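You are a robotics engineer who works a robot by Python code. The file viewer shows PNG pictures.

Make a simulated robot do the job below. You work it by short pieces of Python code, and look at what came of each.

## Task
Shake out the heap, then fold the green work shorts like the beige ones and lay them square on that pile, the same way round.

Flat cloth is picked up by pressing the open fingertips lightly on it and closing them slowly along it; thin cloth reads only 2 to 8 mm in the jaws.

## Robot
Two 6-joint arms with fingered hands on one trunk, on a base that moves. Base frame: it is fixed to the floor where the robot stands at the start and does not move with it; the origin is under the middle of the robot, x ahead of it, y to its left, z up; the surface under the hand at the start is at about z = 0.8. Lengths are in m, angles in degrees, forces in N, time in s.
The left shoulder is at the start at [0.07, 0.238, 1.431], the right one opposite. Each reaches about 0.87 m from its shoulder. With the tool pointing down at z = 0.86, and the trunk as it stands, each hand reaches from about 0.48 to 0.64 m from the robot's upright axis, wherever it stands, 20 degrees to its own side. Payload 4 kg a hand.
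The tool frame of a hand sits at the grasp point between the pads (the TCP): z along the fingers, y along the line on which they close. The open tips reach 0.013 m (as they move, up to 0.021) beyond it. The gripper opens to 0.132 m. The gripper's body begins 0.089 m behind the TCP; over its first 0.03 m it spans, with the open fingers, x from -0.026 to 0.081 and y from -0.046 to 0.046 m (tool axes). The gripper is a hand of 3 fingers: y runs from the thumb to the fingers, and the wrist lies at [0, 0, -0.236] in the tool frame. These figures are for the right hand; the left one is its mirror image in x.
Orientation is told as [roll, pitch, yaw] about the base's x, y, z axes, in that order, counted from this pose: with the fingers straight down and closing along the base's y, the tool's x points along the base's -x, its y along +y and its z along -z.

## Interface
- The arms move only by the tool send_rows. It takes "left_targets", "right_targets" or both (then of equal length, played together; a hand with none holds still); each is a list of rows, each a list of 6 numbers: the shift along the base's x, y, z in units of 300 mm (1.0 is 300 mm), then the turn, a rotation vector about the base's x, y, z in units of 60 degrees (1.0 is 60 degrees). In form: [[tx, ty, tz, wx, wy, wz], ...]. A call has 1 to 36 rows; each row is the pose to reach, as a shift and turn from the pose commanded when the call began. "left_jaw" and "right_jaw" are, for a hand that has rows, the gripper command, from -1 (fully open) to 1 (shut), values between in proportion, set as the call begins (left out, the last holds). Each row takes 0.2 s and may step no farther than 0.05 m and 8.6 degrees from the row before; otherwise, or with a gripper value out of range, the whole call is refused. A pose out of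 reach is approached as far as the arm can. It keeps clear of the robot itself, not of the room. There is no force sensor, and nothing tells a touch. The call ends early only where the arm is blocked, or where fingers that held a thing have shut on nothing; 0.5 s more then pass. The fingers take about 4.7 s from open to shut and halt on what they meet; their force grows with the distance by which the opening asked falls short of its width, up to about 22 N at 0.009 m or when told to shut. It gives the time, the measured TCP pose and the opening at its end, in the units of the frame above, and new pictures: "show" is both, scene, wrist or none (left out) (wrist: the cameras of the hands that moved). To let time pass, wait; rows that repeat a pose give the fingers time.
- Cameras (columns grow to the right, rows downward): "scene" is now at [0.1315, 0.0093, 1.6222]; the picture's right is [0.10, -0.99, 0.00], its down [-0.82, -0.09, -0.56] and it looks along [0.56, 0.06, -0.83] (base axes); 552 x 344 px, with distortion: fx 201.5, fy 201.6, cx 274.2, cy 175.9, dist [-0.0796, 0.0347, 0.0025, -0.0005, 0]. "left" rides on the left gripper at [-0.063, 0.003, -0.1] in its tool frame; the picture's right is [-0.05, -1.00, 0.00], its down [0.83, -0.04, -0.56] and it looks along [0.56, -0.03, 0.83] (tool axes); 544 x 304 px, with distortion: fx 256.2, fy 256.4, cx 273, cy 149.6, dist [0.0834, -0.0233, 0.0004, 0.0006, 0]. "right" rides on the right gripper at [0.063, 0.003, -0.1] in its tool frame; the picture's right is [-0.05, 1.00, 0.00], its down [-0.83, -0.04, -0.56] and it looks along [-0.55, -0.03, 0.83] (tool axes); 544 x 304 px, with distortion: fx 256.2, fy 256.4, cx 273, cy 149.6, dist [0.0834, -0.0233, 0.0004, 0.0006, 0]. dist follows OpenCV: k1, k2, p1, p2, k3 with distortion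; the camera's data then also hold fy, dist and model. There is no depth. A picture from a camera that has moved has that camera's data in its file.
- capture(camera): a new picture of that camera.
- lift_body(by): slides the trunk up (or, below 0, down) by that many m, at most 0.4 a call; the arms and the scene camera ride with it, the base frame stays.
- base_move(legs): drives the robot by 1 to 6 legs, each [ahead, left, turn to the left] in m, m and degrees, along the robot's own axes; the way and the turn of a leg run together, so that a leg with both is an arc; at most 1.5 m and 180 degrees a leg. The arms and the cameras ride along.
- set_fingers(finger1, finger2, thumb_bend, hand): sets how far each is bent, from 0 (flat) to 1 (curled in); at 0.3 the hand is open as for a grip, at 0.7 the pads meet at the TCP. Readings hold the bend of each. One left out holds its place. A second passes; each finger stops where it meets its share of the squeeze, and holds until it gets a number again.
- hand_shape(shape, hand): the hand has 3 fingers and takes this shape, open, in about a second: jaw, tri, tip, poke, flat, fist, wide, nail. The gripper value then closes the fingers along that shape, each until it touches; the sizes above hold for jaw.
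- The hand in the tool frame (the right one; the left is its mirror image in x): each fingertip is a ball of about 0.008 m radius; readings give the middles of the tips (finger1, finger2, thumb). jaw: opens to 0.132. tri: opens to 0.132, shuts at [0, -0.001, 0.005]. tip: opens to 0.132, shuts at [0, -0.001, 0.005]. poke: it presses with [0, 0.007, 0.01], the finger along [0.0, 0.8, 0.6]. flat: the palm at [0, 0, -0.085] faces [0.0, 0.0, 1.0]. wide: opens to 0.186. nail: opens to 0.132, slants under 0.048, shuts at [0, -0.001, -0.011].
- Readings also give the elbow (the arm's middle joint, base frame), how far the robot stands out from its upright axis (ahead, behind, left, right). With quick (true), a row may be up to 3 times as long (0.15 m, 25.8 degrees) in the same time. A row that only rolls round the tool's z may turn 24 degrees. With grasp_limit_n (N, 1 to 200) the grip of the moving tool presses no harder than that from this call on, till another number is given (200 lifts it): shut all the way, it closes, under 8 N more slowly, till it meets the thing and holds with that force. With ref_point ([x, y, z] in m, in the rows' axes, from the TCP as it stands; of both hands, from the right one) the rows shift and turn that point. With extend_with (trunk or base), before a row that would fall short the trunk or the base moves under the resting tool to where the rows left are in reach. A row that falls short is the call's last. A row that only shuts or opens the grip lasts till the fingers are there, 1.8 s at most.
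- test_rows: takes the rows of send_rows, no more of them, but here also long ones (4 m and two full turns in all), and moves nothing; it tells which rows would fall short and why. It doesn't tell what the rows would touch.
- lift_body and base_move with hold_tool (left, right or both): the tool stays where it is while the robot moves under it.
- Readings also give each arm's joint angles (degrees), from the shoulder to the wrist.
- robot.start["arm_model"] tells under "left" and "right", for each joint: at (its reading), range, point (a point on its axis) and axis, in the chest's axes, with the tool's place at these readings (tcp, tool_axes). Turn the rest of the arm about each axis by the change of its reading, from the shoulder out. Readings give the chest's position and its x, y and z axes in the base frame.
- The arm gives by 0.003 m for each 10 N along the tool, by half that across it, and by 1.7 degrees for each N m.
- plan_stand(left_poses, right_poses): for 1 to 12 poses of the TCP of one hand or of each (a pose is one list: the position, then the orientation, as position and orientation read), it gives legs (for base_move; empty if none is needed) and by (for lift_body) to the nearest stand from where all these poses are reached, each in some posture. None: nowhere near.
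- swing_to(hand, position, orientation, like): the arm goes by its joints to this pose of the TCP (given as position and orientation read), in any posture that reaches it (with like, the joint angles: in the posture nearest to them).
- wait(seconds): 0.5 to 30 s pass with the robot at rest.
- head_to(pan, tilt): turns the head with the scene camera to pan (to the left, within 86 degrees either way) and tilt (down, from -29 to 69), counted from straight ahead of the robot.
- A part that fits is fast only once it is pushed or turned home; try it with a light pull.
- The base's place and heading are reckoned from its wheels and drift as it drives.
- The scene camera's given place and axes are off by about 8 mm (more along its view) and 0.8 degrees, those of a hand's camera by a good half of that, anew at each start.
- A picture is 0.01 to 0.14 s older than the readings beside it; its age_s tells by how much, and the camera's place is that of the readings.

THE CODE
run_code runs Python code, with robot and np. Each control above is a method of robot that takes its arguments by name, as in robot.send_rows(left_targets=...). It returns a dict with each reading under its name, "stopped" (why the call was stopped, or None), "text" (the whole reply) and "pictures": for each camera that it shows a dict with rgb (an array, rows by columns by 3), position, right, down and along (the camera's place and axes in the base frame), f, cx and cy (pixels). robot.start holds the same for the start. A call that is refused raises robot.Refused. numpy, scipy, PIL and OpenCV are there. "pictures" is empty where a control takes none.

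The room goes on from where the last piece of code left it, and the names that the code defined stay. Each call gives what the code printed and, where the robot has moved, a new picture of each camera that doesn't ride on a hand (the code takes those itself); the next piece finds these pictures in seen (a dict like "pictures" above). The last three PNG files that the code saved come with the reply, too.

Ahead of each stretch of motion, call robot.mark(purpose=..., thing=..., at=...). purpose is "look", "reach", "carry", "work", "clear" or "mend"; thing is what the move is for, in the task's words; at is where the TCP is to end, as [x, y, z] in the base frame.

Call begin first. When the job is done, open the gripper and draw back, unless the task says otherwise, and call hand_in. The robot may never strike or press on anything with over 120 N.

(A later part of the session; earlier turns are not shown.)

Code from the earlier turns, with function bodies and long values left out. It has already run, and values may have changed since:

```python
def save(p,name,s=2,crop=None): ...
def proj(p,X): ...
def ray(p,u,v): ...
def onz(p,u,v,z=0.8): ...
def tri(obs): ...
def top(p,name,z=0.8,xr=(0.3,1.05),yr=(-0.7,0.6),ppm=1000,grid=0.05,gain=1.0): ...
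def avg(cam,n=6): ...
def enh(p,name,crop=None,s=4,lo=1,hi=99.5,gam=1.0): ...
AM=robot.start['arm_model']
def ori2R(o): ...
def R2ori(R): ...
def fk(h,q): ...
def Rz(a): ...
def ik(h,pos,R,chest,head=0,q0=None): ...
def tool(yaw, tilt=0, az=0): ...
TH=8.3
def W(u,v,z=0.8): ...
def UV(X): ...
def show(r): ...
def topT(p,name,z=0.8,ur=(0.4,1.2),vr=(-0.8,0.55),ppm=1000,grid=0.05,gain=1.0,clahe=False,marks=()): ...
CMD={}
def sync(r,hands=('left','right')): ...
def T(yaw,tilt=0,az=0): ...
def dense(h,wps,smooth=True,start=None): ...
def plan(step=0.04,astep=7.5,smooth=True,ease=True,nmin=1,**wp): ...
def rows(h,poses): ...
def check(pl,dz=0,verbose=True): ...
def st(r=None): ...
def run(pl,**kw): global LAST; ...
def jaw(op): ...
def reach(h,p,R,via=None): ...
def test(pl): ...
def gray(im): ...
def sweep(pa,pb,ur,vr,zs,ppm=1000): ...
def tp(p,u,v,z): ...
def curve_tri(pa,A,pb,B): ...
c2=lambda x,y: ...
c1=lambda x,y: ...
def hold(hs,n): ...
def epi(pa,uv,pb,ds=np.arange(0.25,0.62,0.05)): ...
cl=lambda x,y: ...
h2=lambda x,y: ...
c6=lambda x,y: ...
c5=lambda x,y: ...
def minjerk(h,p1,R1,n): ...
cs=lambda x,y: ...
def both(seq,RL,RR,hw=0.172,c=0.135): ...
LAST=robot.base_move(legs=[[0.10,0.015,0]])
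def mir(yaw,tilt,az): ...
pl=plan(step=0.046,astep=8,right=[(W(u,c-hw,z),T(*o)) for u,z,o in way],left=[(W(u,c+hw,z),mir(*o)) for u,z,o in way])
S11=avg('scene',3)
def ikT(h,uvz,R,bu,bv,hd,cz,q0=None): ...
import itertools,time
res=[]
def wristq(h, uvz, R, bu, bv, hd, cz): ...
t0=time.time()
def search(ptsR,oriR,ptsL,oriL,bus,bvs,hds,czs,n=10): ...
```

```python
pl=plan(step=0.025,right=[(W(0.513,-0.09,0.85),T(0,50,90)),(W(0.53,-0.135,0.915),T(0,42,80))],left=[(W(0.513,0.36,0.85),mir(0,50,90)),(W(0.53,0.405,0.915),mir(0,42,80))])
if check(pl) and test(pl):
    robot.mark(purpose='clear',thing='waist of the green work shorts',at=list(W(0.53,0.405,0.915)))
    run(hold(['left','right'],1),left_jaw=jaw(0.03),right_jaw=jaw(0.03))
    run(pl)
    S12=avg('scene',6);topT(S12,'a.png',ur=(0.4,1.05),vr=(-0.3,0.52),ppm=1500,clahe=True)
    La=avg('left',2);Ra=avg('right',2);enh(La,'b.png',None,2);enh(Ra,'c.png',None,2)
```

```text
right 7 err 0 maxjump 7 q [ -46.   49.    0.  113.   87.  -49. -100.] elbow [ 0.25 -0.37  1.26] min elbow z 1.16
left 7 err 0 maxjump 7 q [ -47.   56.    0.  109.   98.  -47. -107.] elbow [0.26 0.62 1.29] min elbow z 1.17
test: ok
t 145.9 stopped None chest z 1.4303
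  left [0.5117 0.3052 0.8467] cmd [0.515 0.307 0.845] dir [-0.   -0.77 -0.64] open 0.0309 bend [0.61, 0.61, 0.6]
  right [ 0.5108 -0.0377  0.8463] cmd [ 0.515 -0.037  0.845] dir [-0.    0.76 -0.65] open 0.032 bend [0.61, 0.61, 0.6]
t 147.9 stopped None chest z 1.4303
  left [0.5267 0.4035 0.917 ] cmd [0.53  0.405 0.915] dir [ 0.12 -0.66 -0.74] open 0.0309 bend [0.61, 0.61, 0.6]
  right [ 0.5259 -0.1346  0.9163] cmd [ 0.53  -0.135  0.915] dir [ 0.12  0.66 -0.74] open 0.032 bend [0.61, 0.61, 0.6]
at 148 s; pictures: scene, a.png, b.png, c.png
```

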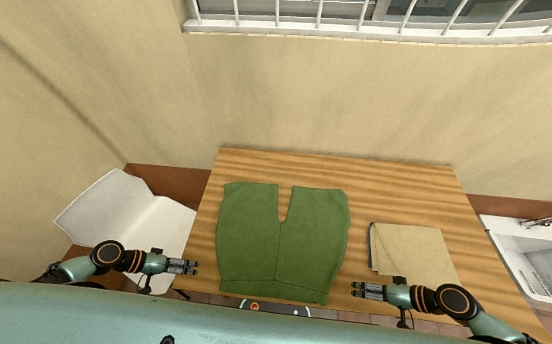

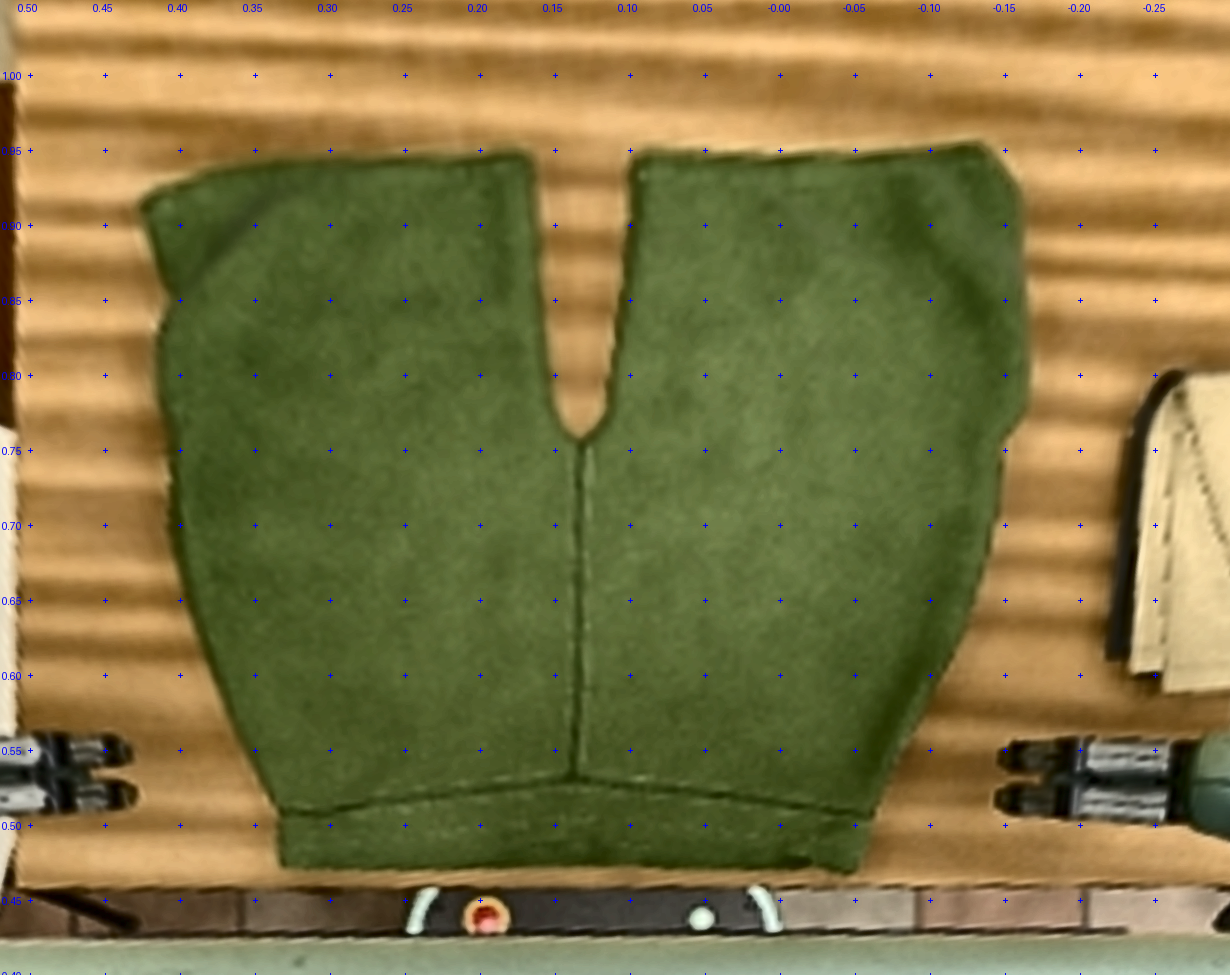

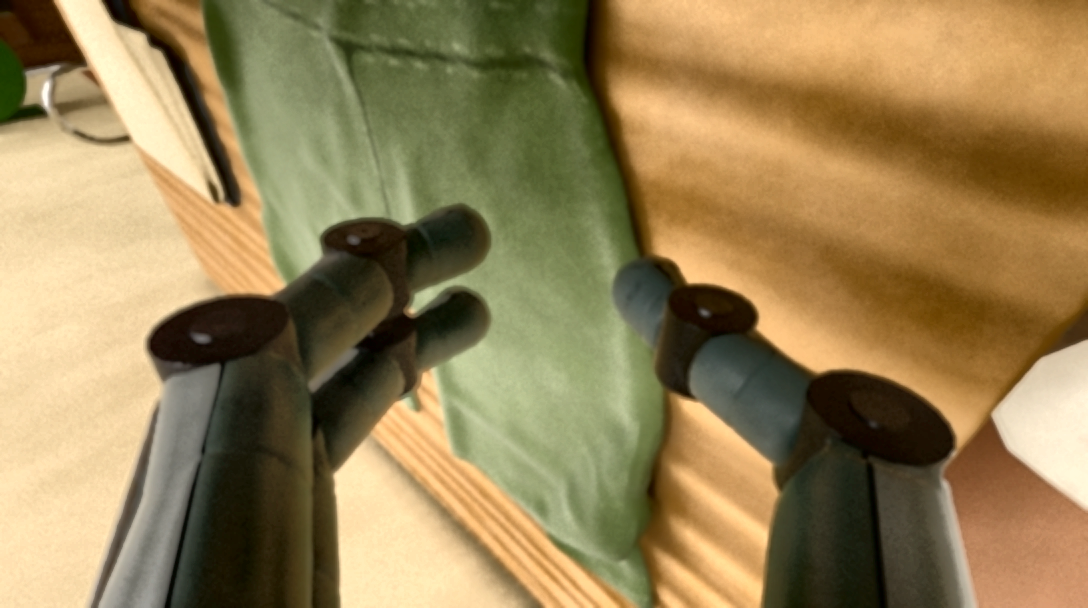

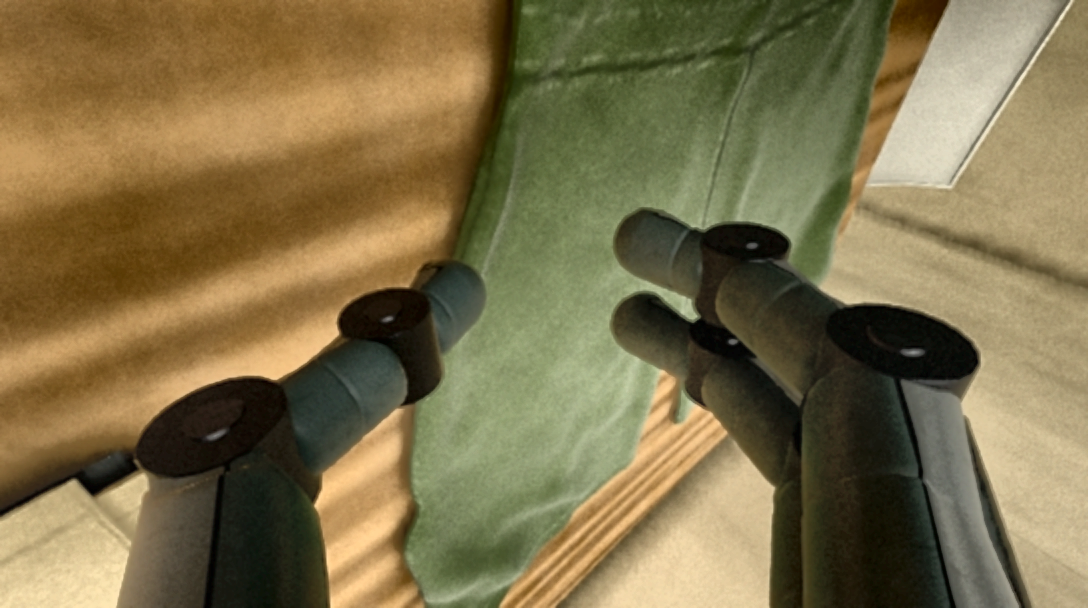

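```python
La=avg('left',5);Ra=avg('right',5)
enh(La,'a.png',(210,200,350,304),8);enh(Ra,'b.png',(180,200,330,304),8)
for n,a,b in [('centre/band seam',h2(331,38),h2(752,49))]:
    X,e=tri([(La,*a),(Ra,*b)]);print(n,UV(X).round(4),e)
    print(UV(onz(La,*a,0.803)),UV(onz(Ra,*b,0.803)))
S12=avg('scene',10);enh(S12,'c.png',(210,170,360,240),8)
```

```text
centre/band seam [0.5434 0.1268 0.8086] [array([-0.2,  1.4]), array([-0.2, -1.4])]
[0.54445607 0.11766073 0.803     ] [0.54809471 0.13833264 0.803     ]
at 148 s; pictures: a.png, b.png, c.png
```

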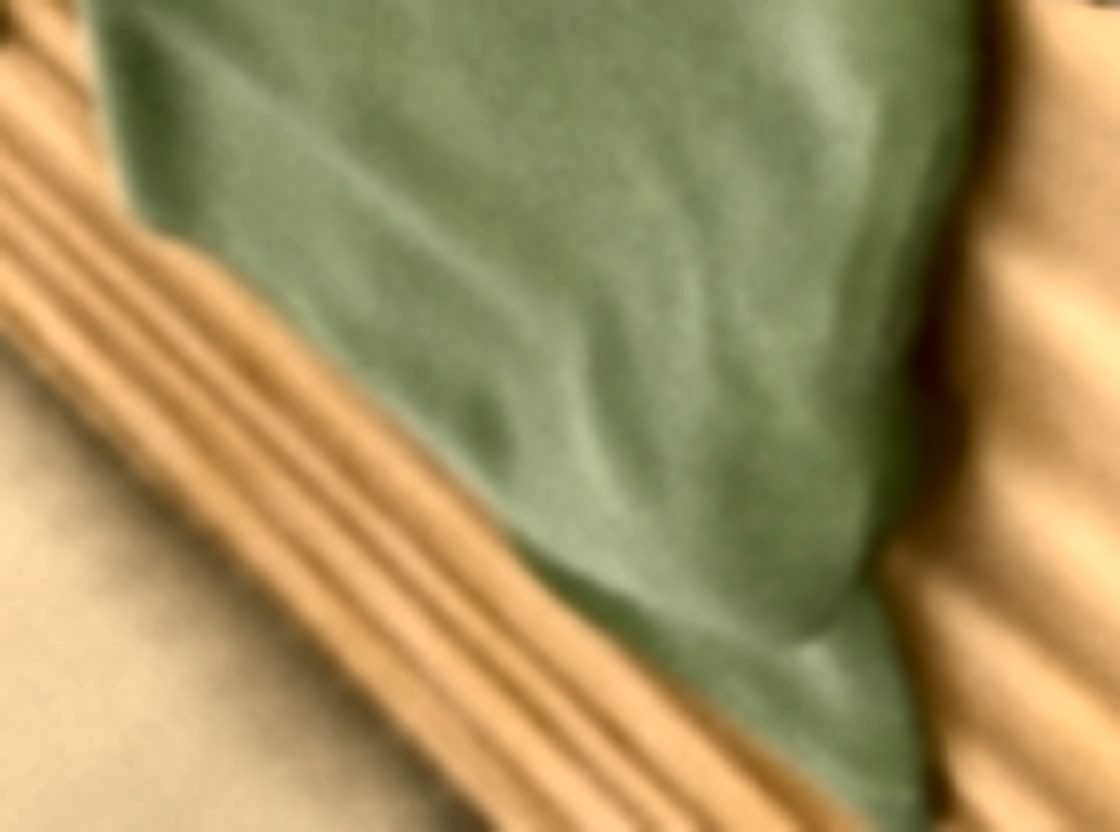

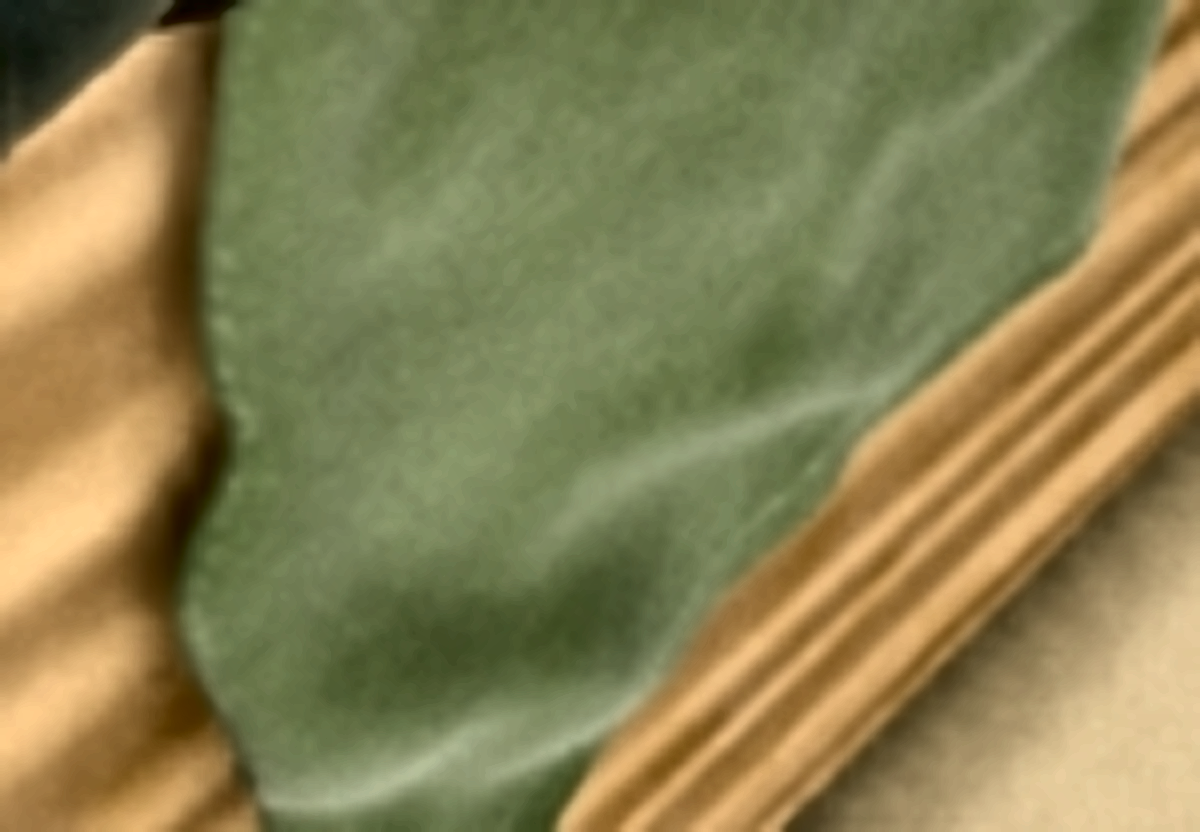

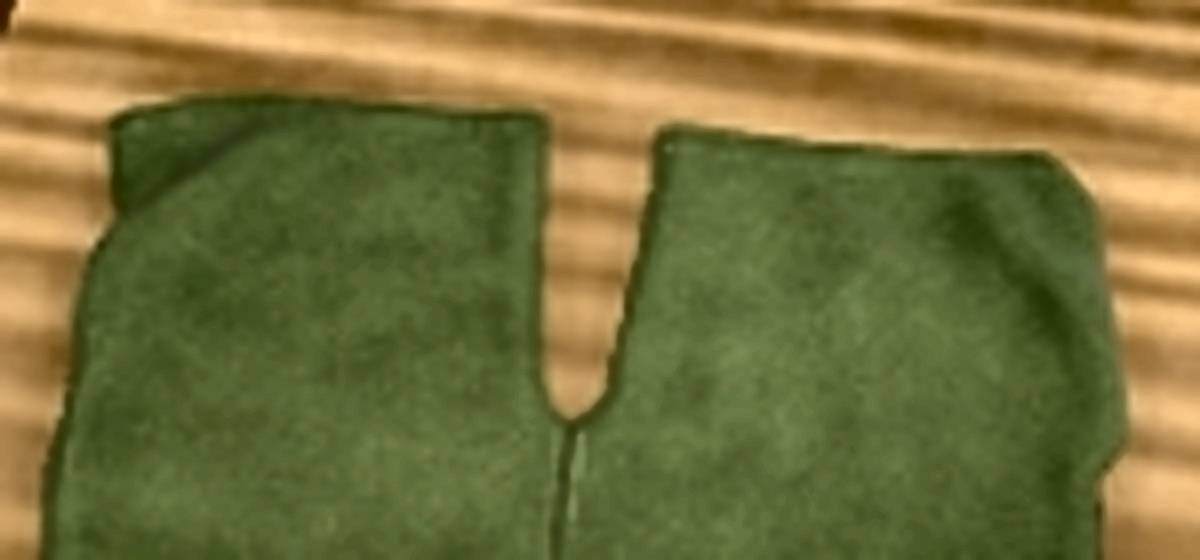

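```python
def ride(S,E,uvz,R):
    d=Rz(E[2]-S[2]); p=d@(np.array(uvz)-[S[0],S[1],0])+[E[0],E[1],0]
    return p,d@R
def ev(name,S,cz,pr,Rr,pl_,Rl):
    a=ikT('right',pr,Rr,*S,cz,[30,5,0,50,0,-60,-50]);b=ikT('left',pl_,Rl,*S,cz,[-10,10,0,110,0,-90,-120])
    print('%-7s'%name,np.round(pr,3),'e%.0f m%.0f'%(a[1],a[3]),a[0].round(),'|',np.round(pl_,3),'e%.0f m%.0f'%(b[1],b[3]),b[0].round(),'elb',b[2].round(2))
for cz,SS,MM,EE in [(1.34,(0.28,-0.43,35),(0.345,-0.235,44),(0.345,-0.05,47)),(1.36,(0.29,-0.43,37),(0.35,-0.23,46),(0.35,-0.03,47))]:
    print(cz,SS,MM,EE)
    gR,RgR=(0.915,-0.14,0.815),T(0,22,35); gL,RgL=(0.505,-0.04,0.815),T(-180,14,0)
    ev('pre',SS,cz,np.add(gR,[-0.02,0,0.10]),T(0,26,35),np.add(gL,[0,0,0.10]),T(-180,24,0))
    ev('grasp',SS,cz,gR,RgR,gL,RgL)
    aR,RaR=(0.905,-0.03,1.02),T(0,52,70); aL,RaL=(0.515,0.02,0.93),T(-180,28,-15)
    ev('A',SS,cz,aR,RaR,aL,RaL)
    bR,RbR=ride(SS,MM,aR,RaR);bL,RbL=ride(SS,MM,aL,RaL)
    ev('B',MM,cz,bR,RbR,bL,RbL)
    ev('B@E',EE,cz,bR,RbR,bL,RbL)
    ev('end',EE,cz,(0.91,0.405,0.835),T(5,38,70),(0.505,0.31,0.835),T(-180,28,-50))
```

```text
1.34 (0.28, -0.43, 35) (0.345, -0.235, 44) (0.345, -0.05, 47)
pre     [ 0.895 -0.14   0.915] e0 m-7 [ 32. -16.   0.  69. -16. -76. -49.] | [ 0.505 -0.04   0.915] e0 m11 [ -12.    3.    0.  127.   16.  -95. -119.] elb [ 0.16 -0.2   1.02]
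grasp   [ 0.915 -0.14   0.815] e0 m2 [ 42. -11.   0.  35. -12. -57. -44.] | [ 0.505 -0.04   0.815] e0 m5 [  -9.   -3.    0.  109.    5.  -88. -125.] elb [ 0.19 -0.22  1.02]
A       [ 0.905 -0.03   1.02 ] e0 m-2 [ 37. -13.   0.  68.  17. -61. -54.] | [0.515 0.02  0.93 ] e0 m21 [  -3.   24.    0.  117.   43.  -89. -110.] elb [ 0.14 -0.08  1.05]
B       [0.9   0.258 1.02 ] e0 m-2 [ 37. -13.   0.  68.  17. -61. -54.] | [0.507 0.246 0.93 ] e0 m21 [  -3.   24.    0.  117.   43.  -89. -110.] elb [0.15 0.08 1.05]
B@E     [0.9   0.258 1.02 ] e0 m21 [ 11.  13.   0. 108.  37. -71. -45.] | [0.507 0.246 0.93 ] e14 m-15 [ -25.  -23.    0.  136.    8.  -98. -139.] elb [0.24 0.   1.06]
end     [0.91  0.405 0.835] e0 m3 [ 37.  -8.   0.  43.   9. -44. -49.] | [0.505 0.31  0.835] e0 m8 [  -5.    0.    0.  104.   29. -102. -131.] elb [0.22 0.16 1.02]
1.36 (0.29, -0.43, 37) (0.35, -0.23, 46) (0.35, -0.03, 47)
pre     [ 0.895 -0.14   0.915] e0 m-6 [ 28. -14.   0.  71. -16. -74. -48.] | [ 0.505 -0.04   0.915] e0 m9 [ -13.    1.    0.  124.   15.  -92. -123.] elb [ 0.16 -0.22  1.04]
grasp   [ 0.915 -0.14   0.815] e0 m2 [ 39. -10.   0.  38. -12. -56. -44.] | [ 0.505 -0.04   0.815] e0 m4 [  -9.   -4.    0.  105.    4.  -85. -128.] elb [ 0.2  -0.23  1.04]
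A       [ 0.905 -0.03   1.02 ] e0 m-2 [ 33. -11.   0.  71.  17. -59. -53.] | [0.515 0.02  0.93 ] e0 m23 [  -4.   20.    0.  115.   40.  -89. -115.] elb [ 0.14 -0.11  1.06]
B       [0.895 0.261 1.02 ] e0 m-2 [ 33. -11.   0.  71.  17. -59. -53.] | [0.502 0.25  0.93 ] e0 m23 [  -4.   20.    0.  115.   40.  -89. -115.] elb [0.15 0.07 1.06]
B@E     [0.895 0.261 1.02 ] e0 m22 [  6.  14.   0. 110.  38. -68. -46.] | [0.502 0.25  0.93 ] e16 m-15 [ -30.  -23.    0.  136.    9.  -93. -141.] elb [0.23 0.   1.09]
end     [0.91  0.405 0.835] e0 m2 [ 33.  -7.   0.  46.  10. -44. -51.] | [0.505 0.31  0.835] e0 m6 [  -8.   -2.    0.  104.   26.  -99. -134.] elb [0.22 0.16 1.04]
at 148 s; pictures: none, as the robot has not moved
```

```python
def stand_now():
    c=UV(LAST['chest position']); return (c[0],c[1],LAST['robot x, y, heading'][2]-TH),c[2]
def tohere(S,cz,uvz,R):
    N,czn=stand_now(); p,_=ride(S,N,uvz,R); p=p+[0,0,czn-cz]
    return W(*p),Rz(N[2]-S[2])@R
def rtest(S,cz,seqR,seqL,viaR=(),viaL=()):
    kw={}
    if seqR: kw['right_targets']=rows('right',list(viaR)+[tohere(S,cz,*a) for a in seqR])
    if seqL: kw['left_targets']=rows('left',list(viaL)+[tohere(S,cz,*a) for a in seqL])
    rr=robot.test_rows(**kw); print('  robot:',[(k,v[:160]) for k,v in rr.items() if 'short' in k] or 'ok')
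cz=1.34;SS=(0.285,-0.42,37);MM=(0.345,-0.185,46);EE=(0.345,-0.06,47)
gR,RgR=(0.915,-0.14,0.815),T(0,22,45); gL,RgL=(0.505,-0.04,0.815),T(-180,14,0)
pR,RpR=np.add(gR,[-0.02,-0.01,0.10]),T(0,26,50); pL,RpL=np.add(gL,[-0.005,0,0.10]),T(-180,20,0)
aR,RaR=(0.905,-0.055,1.0),T(0,52,72); aL,RaL=(0.515,0.0,0.905),T(-180,36,-35)
bR,RbR=ride(SS,MM,aR,RaR);bL,RbL=ride(SS,MM,aL,RaL)
eR,ReR=(0.91,0.405,0.835),T(5,38,70); eL,ReL=(0.505,0.31,0.835),T(-180,28,-50)
ev('pre',SS,cz,pR,RpR,pL,RpL);ev('grasp',SS,cz,gR,RgR,gL,RgL);ev('A',SS,cz,aR,RaR,aL,RaL);ev('B',MM,cz,bR,RbR,bL,RbL);ev('B@E',EE,cz,bR,RbR,bL,RbL);ev('end',EE,cz,eR,ReR,eL,ReL)
rtest(SS,cz,[(pR,RpR),(gR,RgR),(aR,RaR)],[(pL,RpL),(gL,RgL),(aL,RaL)])
rtest(EE,cz,[(bR,RbR),(eR,ReR)],[(bL,RbL),(eL,ReL)])
print(stand_now())
```

```text
pre     [ 0.895 -0.15   0.915] e0 m-1 [ 27.  -9.   0.  78.  -3. -80. -51.] | [ 0.5   -0.04   0.915] e0 m3 [ -10.   -5.    0.  127.    7. -101. -126.] elb [ 0.19 -0.23  1.02]
grasp   [ 0.915 -0.14   0.815] e0 m3 [ 35.  -7.   0.  48.  -5. -62. -48.] | [ 0.505 -0.04   0.815] e0 m1 [ -10.   -7.    0.  109.    2.  -88. -129.] elb [ 0.2  -0.24  1.02]
A       [ 0.905 -0.055  1.   ] e0 m1 [ 30.  -7.   0.  77.  23. -63. -54.] | [0.515 0.    0.905] e0 m24 [  -3.   22.    0.  109.   55.  -88. -116.] elb [ 0.14 -0.09  1.04]
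B       [0.9   0.272 1.   ] e0 m1 [ 30.  -7.   0.  77.  23. -63. -54.] | [0.506 0.266 0.905] e0 m24 [  -3.   22.    0.  109.   55.  -88. -116.] elb [0.15 0.12 1.04]
B@E     [0.9   0.272 1.   ] e0 m17 [ 13.   9.   0. 102.  36. -70. -49.] | [0.506 0.266 0.905] e0 m8 [ -18.    0.    0.  126.   34.  -95. -121.] elb [0.17 0.1  1.03]
end     [0.91  0.405 0.835] e0 m3 [ 40.  -8.   0.  38.   8. -42. -49.] | [0.505 0.31  0.835] e0 m10 [  -3.    2.    0.  103.   30. -102. -131.] elb [0.22 0.16 1.02]
  robot: ok
  robot: ok
((np.float64(0.3084473584874463), np.float64(0.11649389272454065), 0.3999999999999986), np.float64(1.4303))
at 148 s; pictures: scene
```

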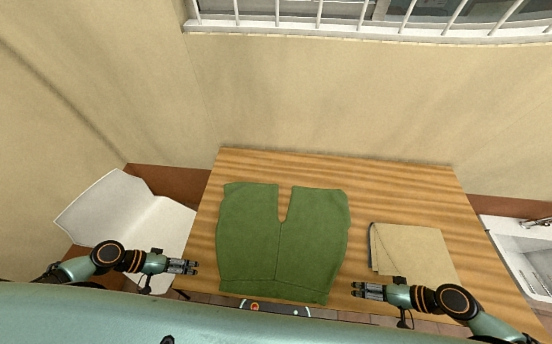

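```python
def stand_now():
    x,y,h=LAST['robot x, y, heading']; c=UV([x,y,0])+Rz(h-TH)@[0.005,0,0]; return (c[0],c[1],h-TH),LAST['chest position'][2]
def leg_to(S):
    N,_=stand_now(); d=np.radians(S[2]-N[2]); rel=Rz(-N[2])@[S[0]-N[0],S[1]-N[1],0]
    k=1 if abs(d)<1e-6 else (d/2)/np.sin(d/2)
    w=k*(Rz(-np.degrees(d/2))@rel); return [float(w[0]),float(w[1]),float(np.degrees(d))]
SS=(0.285,-0.425,37)
pl=plan(step=0.045,right=[tohere(SS,cz,pR,RpR)],left=[tohere(SS,cz,pL,RpL)])
print(leg_to(SS))
if check(pl) and test(pl):
    robot.mark(purpose='reach',thing='right waist corner and hem corner of the green work shorts',at=list(W(*gR)))
    run(pl,left_jaw=jaw(0.055),right_jaw=jaw(0.055))
    LAST=robot.lift_body(by=cz-LAST['chest position'][2]); sync(LAST); st()
    LAST=robot.base_move(legs=[leg_to(SS)]); sync(LAST); st(); print(stand_now())
    Sb=avg('scene',3);Lb=avg('left',3);Rb=avg('right',3)
    topT(Sb,'a.png',ur=(0.4,1.2),vr=(-0.7,0.55),ppm=1000);enh(Lb,'b.png',None,2);enh(Rb,'c.png',None,2)
```

```text
[-0.20660862107609657, -0.5121976048091789, 36.6]
right 12 err 0 maxjump 10 q [ 29.  -9.   0.  75.  -4. -79. -50.] elbow [ 0.56 -0.07  1.17] min elbow z 1.11
left 12 err 0 maxjump 9 q [  -8.   -3.    0.  125.    9. -101. -125.] elbow [0.36 0.34 1.11] min elbow z 1.11
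test: ok
t 151.3 stopped None chest z 1.4303
  left [0.7153 0.2966 1.0063] cmd [0.7181 0.298  1.0053] dir [ 0.27 -0.2  -0.94] open 0.0544 bend [0.53, 0.53, 0.54]
  right [ 0.9661 -0.0265  1.0065] cmd [ 0.9696 -0.0258  1.0053] dir [ 0.42  0.1  -0.9 ] open 0.0547 bend [0.54, 0.54, 0.53]
t 153.0 stopped None chest z 1.3399
  left [0.7154 0.297  0.917 ] cmd [0.7154 0.297  0.917 ] dir [ 0.27 -0.2  -0.94] open 0.0544 bend [0.53, 0.53, 0.54]
  right [ 0.9659 -0.0264  0.9169] cmd [ 0.9659 -0.0264  0.9169] dir [ 0.42  0.1  -0.9 ] open 0.0547 bend [0.54, 0.54, 0.53]
t 156.8 stopped None chest z 1.3399
  left [ 0.508  -0.0544  0.9162] cmd [ 0.508  -0.0544  0.9162] dir [ 0.34 -0.   -0.94] open 0.0544 bend [0.53, 0.53, 0.54]
  right [ 0.9002 -0.1703  0.9158] cmd [ 0.9002 -0.1703  0.9158] dir [ 0.28  0.33 -0.9 ] open 0.0547 bend [0.54, 0.54, 0.53]
((np.float64(0.2847918363054978), np.float64(-0.4367755818742514), 36.3), 1.3399)
at 157 s; pictures: scene, a.png, b.png, c.png
```

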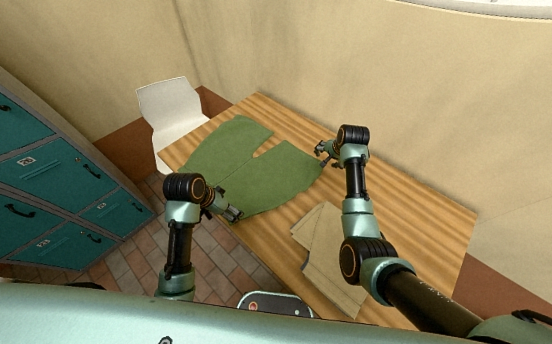

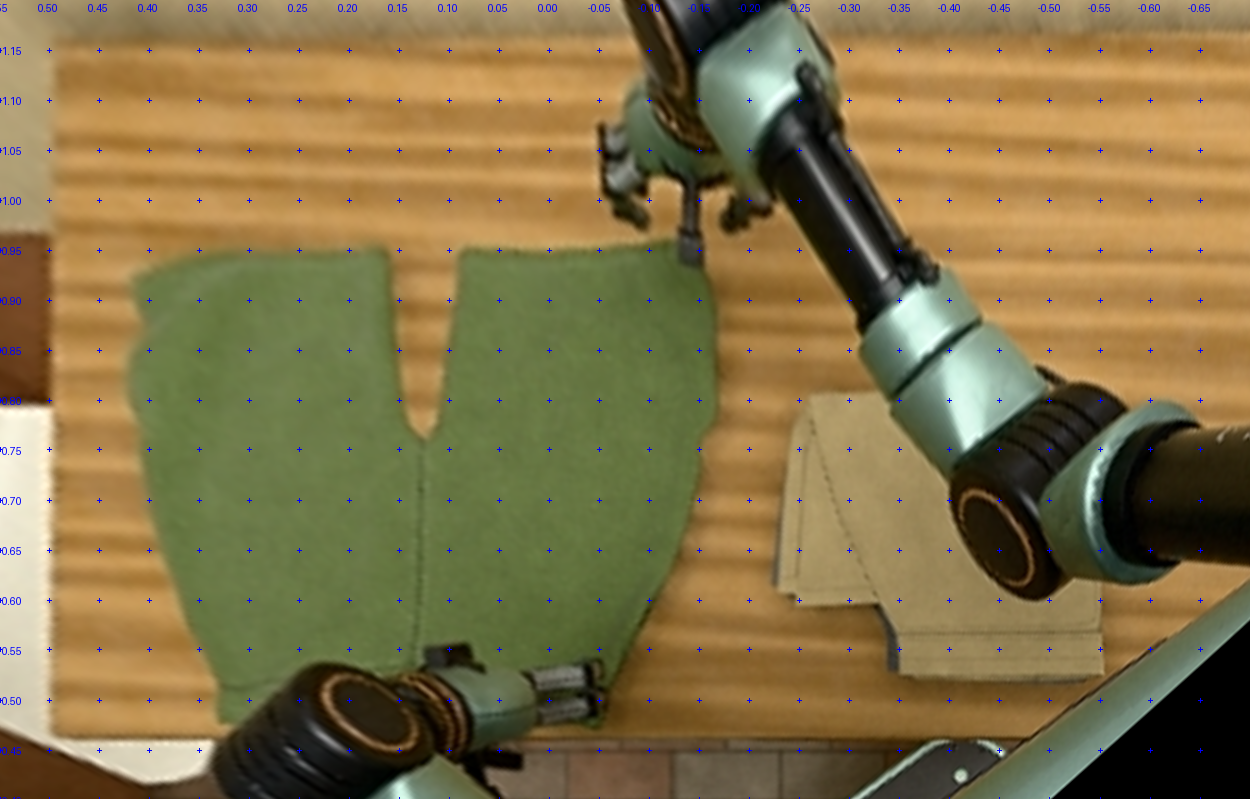

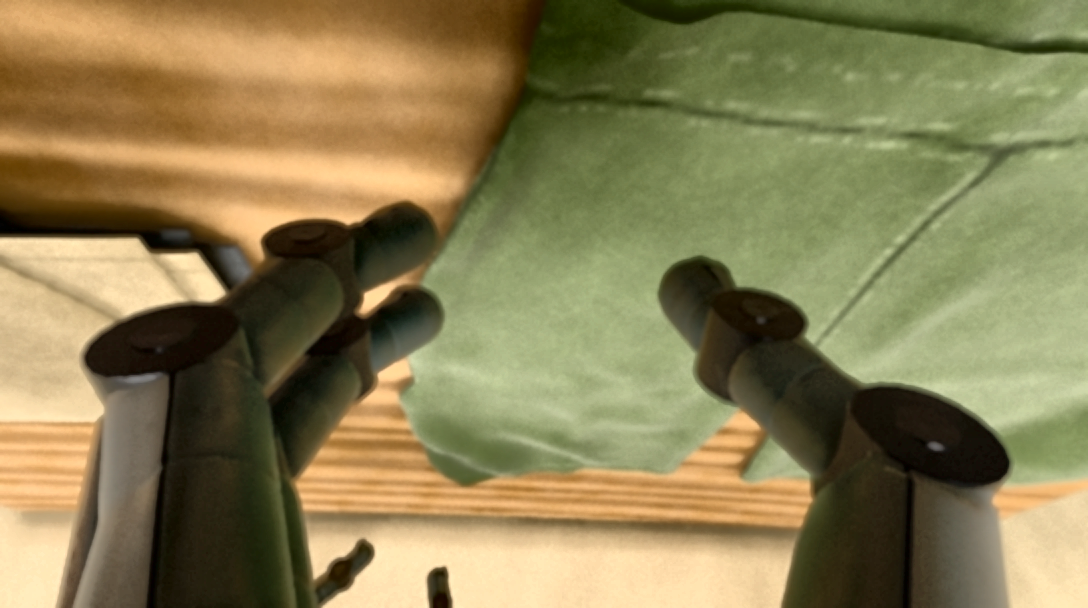

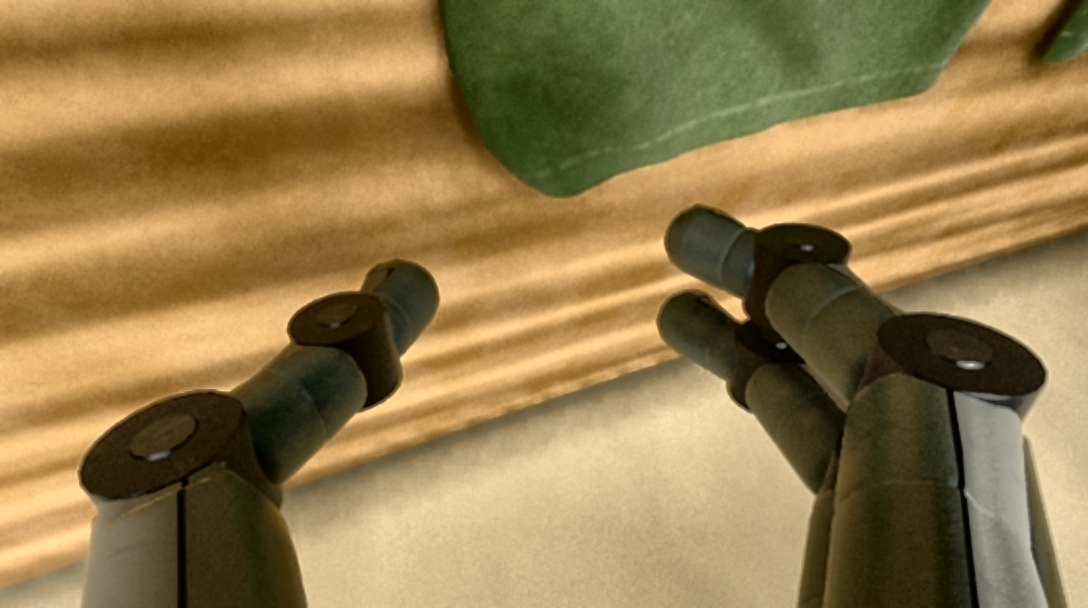

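```python
topT(Lb,'a.png',z=0.808,ur=(0.44,0.70),vr=(-0.16,0.16),ppm=3500,grid=0.02,clahe=True)
topT(Rb,'b.png',z=0.812,ur=(0.80,1.02),vr=(-0.24,0.16),ppm=3000,grid=0.02,clahe=True)
X,e=tri([(Rb,*h2(562,196)),(Lb,*h2(468,485))]);print('hem corner',UV(X).round(3),e)
X,e=tri([(Rb,*h2(930,92)),(Lb,*h2(672,472))]);print('inner hem corner',UV(X).round(3),e)
X,e=tri([(Rb,*h2(1050,62)),(Lb,*h2(745,480))]);print('inner hem corner 2',UV(X).round(3),e)
print(UV(Lb['position']),UV(Rb['position']))
```

```text
hem corner [ 0.957 -0.127  0.824] [array([4.1, 1.6]), array([-1.4, -1.3])]
inner hem corner [0.965 0.09  0.805] [array([0.3, 0.2]), array([-0.1, -0.1])]
inner hem corner 2 [0.962 0.164 0.81 ] [array([1.3, 0.6]), array([-0.4, -0.6])]
[ 0.41445485 -0.05601585  0.9888    ] [ 0.81172882 -0.19724406  0.9893    ]
at 157 s; pictures: a.png, b.png
```

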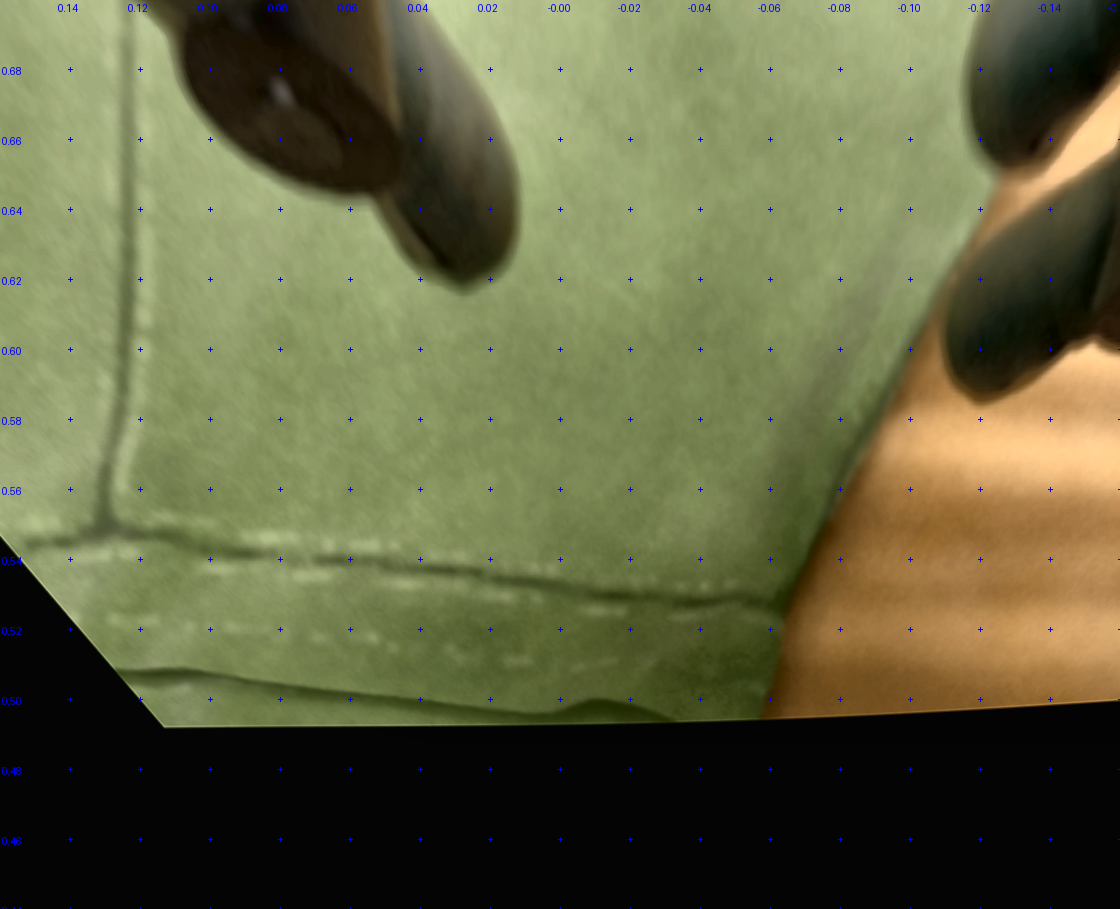

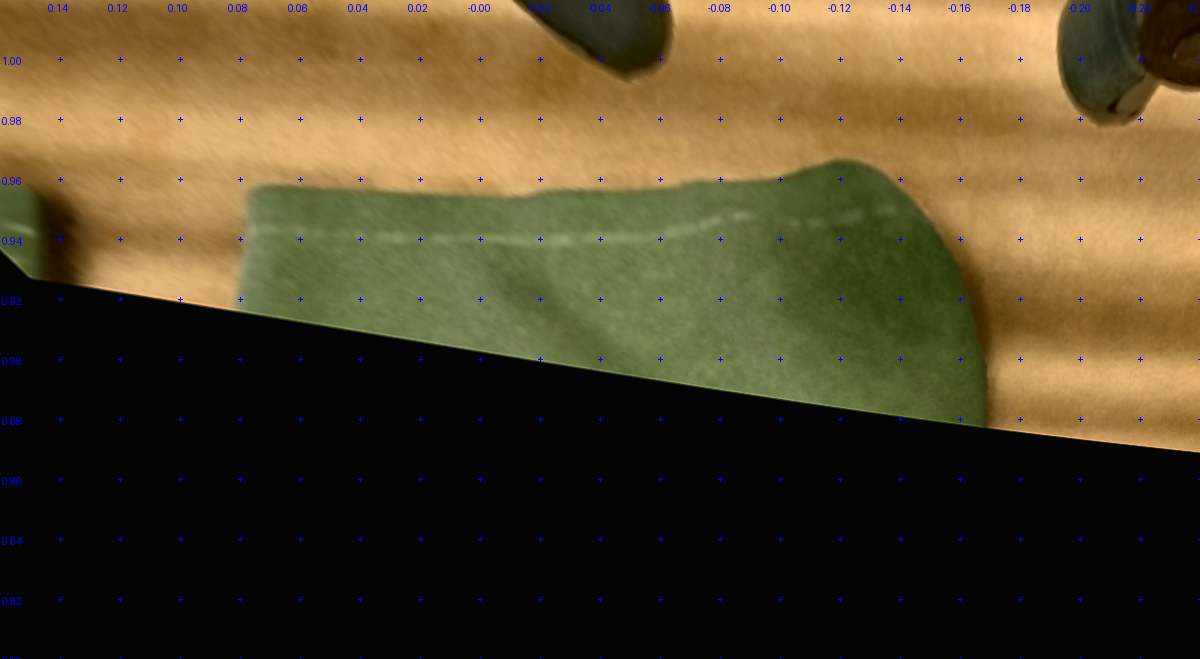

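```python
gL,RgL=np.array([0.513,-0.039,0.823]),T(-180,11,0)
gR,RgR=np.array([0.91,-0.142,0.826]),T(8,18,38)
pl=plan(step=0.025,left=[(W(*(gL+[0,0,0.03])),RgL),(W(*gL),RgL)],right=[(W(*(gR+[-0.003,-0.005,0.03])),T(8,20,45)),(W(*gR),RgR)])
def tips(h,r=None):
    r=r or LAST; return np.array([UV(np.array(r[h+'_position'])+ori2R(r[h+'_orientation'])@t) for t in r[h+'_fingertips']]).round(4)
for h in pl: print(h,np.array([UV(pl[h][-1][0]+pl[h][-1][1]@t) for t in LAST[h+'_fingertips']]).round(3))
if check(pl) and test(pl):
    run(pl); print(tips('left'),tips('right'))
    Lc=avg('left',2);Rc=avg('right',2);enh(Lc,'b.png',None,2);enh(Rc,'c.png',None,2)
```

```text
left [[ 0.502 -0.074  0.816]
 [ 0.525 -0.074  0.82 ]
 [ 0.514 -0.003  0.819]]
right [[ 0.894 -0.109  0.823]
 [ 0.917 -0.105  0.83 ]
 [ 0.916 -0.177  0.817]]
left 5 err 0 maxjump 6 q [  -5.   -5.    0.  107.    1.  -93. -127.] elbow [ 0.22 -0.23  1.02] min elbow z 1.02
right 5 err 0 maxjump 11 q [ 42. -10.   0.  38. -10. -63. -53.] elbow [ 0.64 -0.4   1.13] min elbow z 1.08
test: ok
t 158.8 stopped None chest z 1.3399
  left [ 0.5127 -0.0394  0.8233] cmd [ 0.513 -0.039  0.823] dir [ 0.19  0.   -0.98] open 0.0544 bend [0.53, 0.53, 0.54]
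  right [ 0.909  -0.1425  0.8265] cmd [ 0.91  -0.142  0.826] dir [ 0.24  0.19 -0.95] open 0.0547 bend [0.54, 0.54, 0.53]
[[ 0.5019 -0.0744  0.8157]
 [ 0.525  -0.0741  0.8203]
 [ 0.5136 -0.0034  0.819 ]] [[ 0.8935 -0.1092  0.8234]
 [ 0.9157 -0.1059  0.8301]
 [ 0.9151 -0.177   0.8176]]
at 159 s; pictures: scene, b.png, c.png
```

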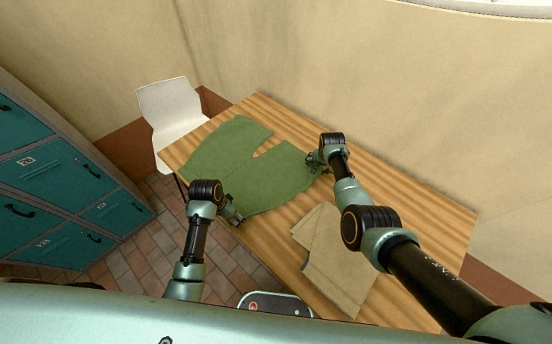

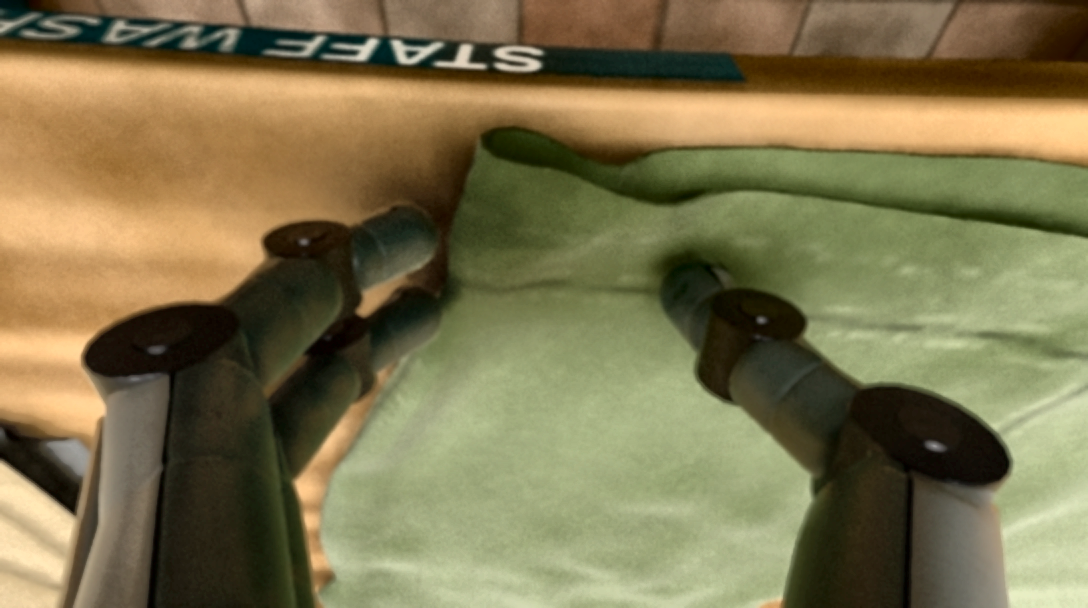

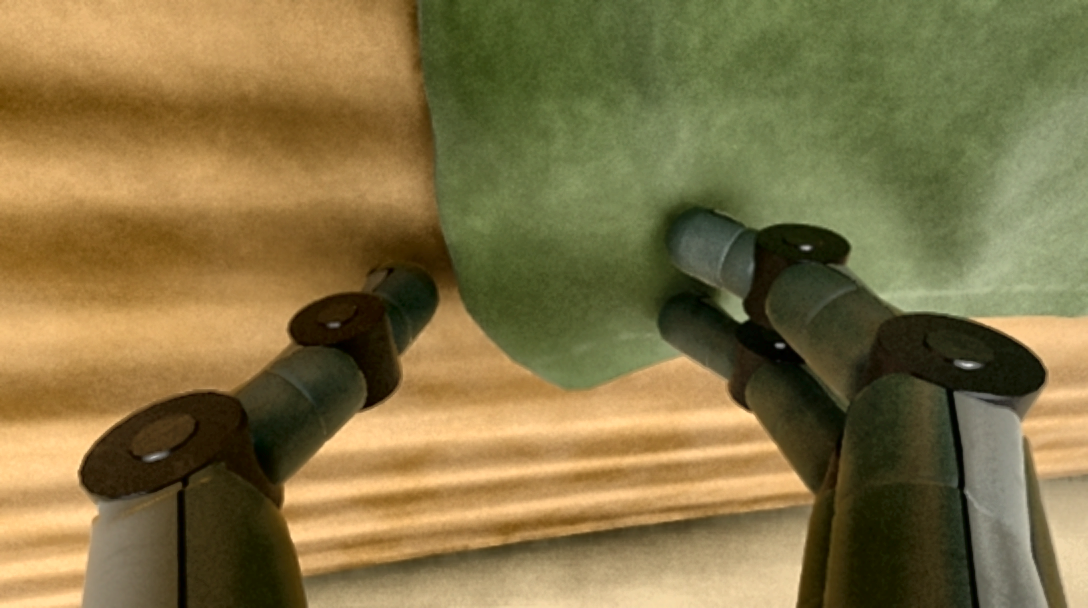

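```python
done={'left':False,'right':False}; e0={h:LAST[h+'_position'][2]-CMD[h][0][2] for h in done}
for i in range(5):
    pl={h:[(CMD[h][0]+[0,0,-0.003 if not done[h] else 0],CMD[h][1])] for h in done}
    LAST=robot.send_rows(**{h+'_targets':rows(h,p) for h,p in pl.items()})
    for h in pl: CMD[h]=pl[h][-1]
    for h in done:
        e=LAST[h+'_position'][2]-CMD[h][0][2]; print(h,round(CMD[h][0][2],4),'err %.4f'%e,'low tip',tips(h)[:,2].min(),LAST[h+'_opening'],LAST['stopped'])
        if e-e0[h]>0.0012: done[h]=True
    if all(done.values()): break
Lc=avg('left',2);Rc=avg('right',2);enh(Lc,'b.png',(130,40,420,240),4);enh(Rc,'c.png',(130,40,420,240),4)
```

```text
left 0.82 err 0.0011 low tip 0.8135 0.0544 None
right 0.823 err 0.0013 low tip 0.8154 0.0547 None
left 0.817 err 0.0006 low tip 0.81 0.0544 None
right 0.82 err 0.0014 low tip 0.8125 0.0547 None
left 0.814 err 0.0029 low tip 0.8093 0.0547 None
right 0.817 err 0.0040 low tip 0.8121 0.0547 None
at 160 s; pictures: scene, b.png, c.png
```

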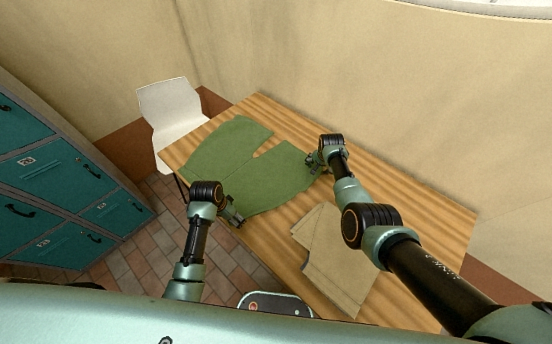

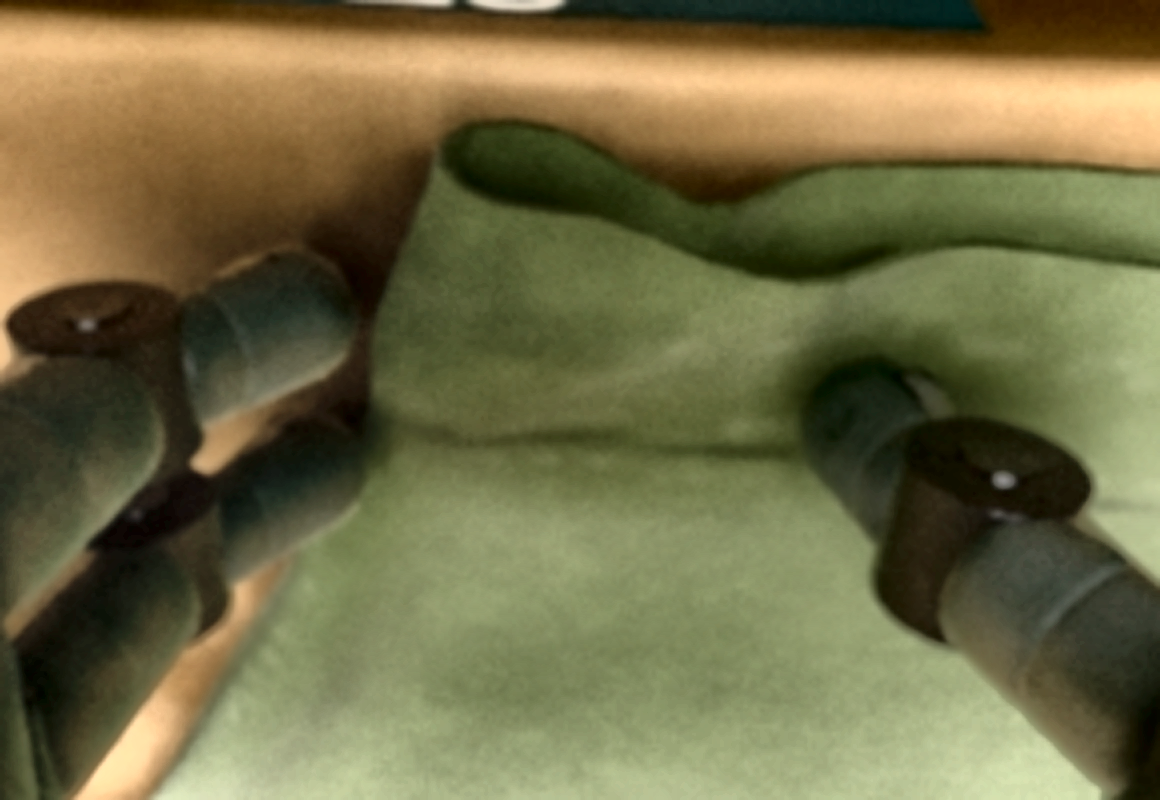

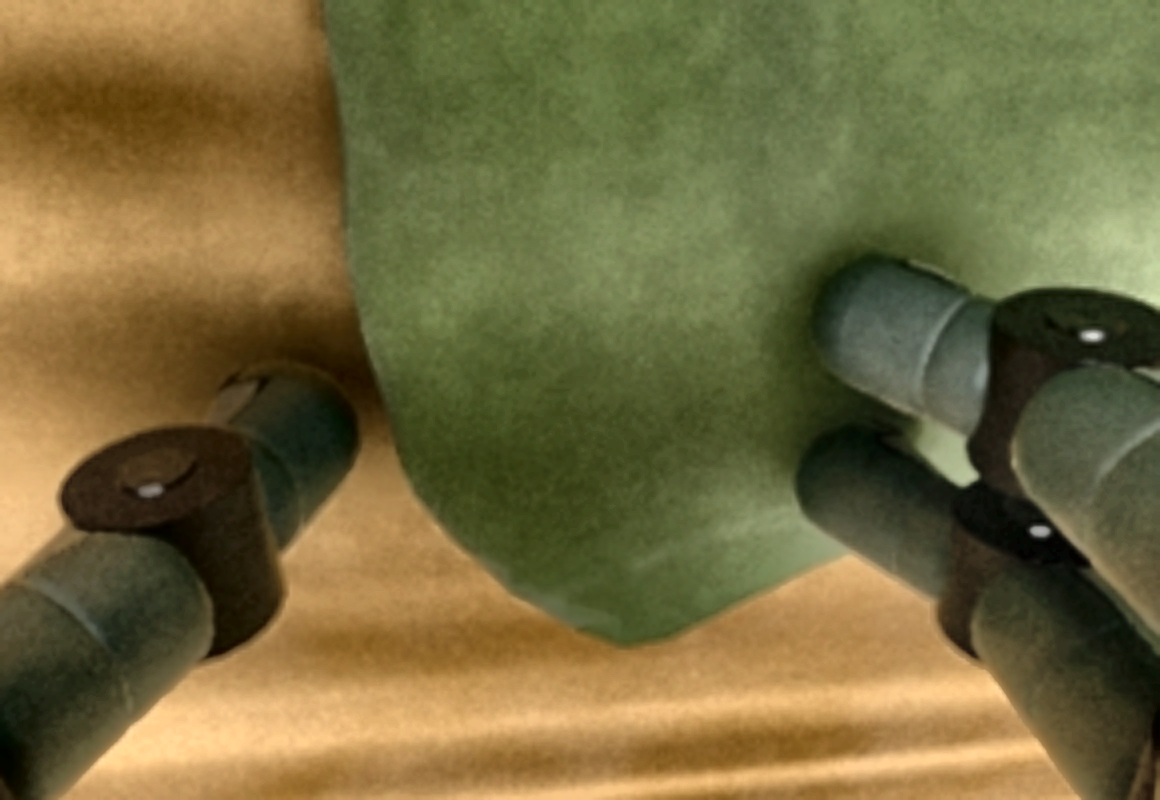

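```python
CMDl=(CMD['left'][0]+[0,0,0.001],CMD['left'][1])
run({'left':[CMDl]*13,'right':[CMD['right']]*13},left_jaw=1,right_jaw=1)
print(tips('left'),tips('right'))
Lc=avg('left',2);Rc=avg('right',2);enh(Lc,'b.png',(130,20,420,240),4);enh(Rc,'c.png',(130,20,420,240),4)
```

```text
t 163.5 stopped None chest z 1.3399
  left [ 0.5125 -0.0403  0.8182] cmd [ 0.513 -0.039  0.815] dir [ 0.19  0.   -0.98] open 0.0 bend [0.69, 0.7, 0.7]
  right [ 0.9087 -0.1416  0.8195] cmd [ 0.91  -0.142  0.817] dir [ 0.24  0.19 -0.95] open 0.0 bend [0.7, 0.7, 0.7]
[[ 0.5022 -0.0502  0.8095]
 [ 0.5258 -0.0481  0.8141]
 [ 0.5126 -0.0296  0.8135]] [[ 0.8973 -0.1364  0.812 ]
 [ 0.9206 -0.1326  0.8163]
 [ 0.9109 -0.1498  0.8136]]
at 164 s; pictures: scene, b.png, c.png
```

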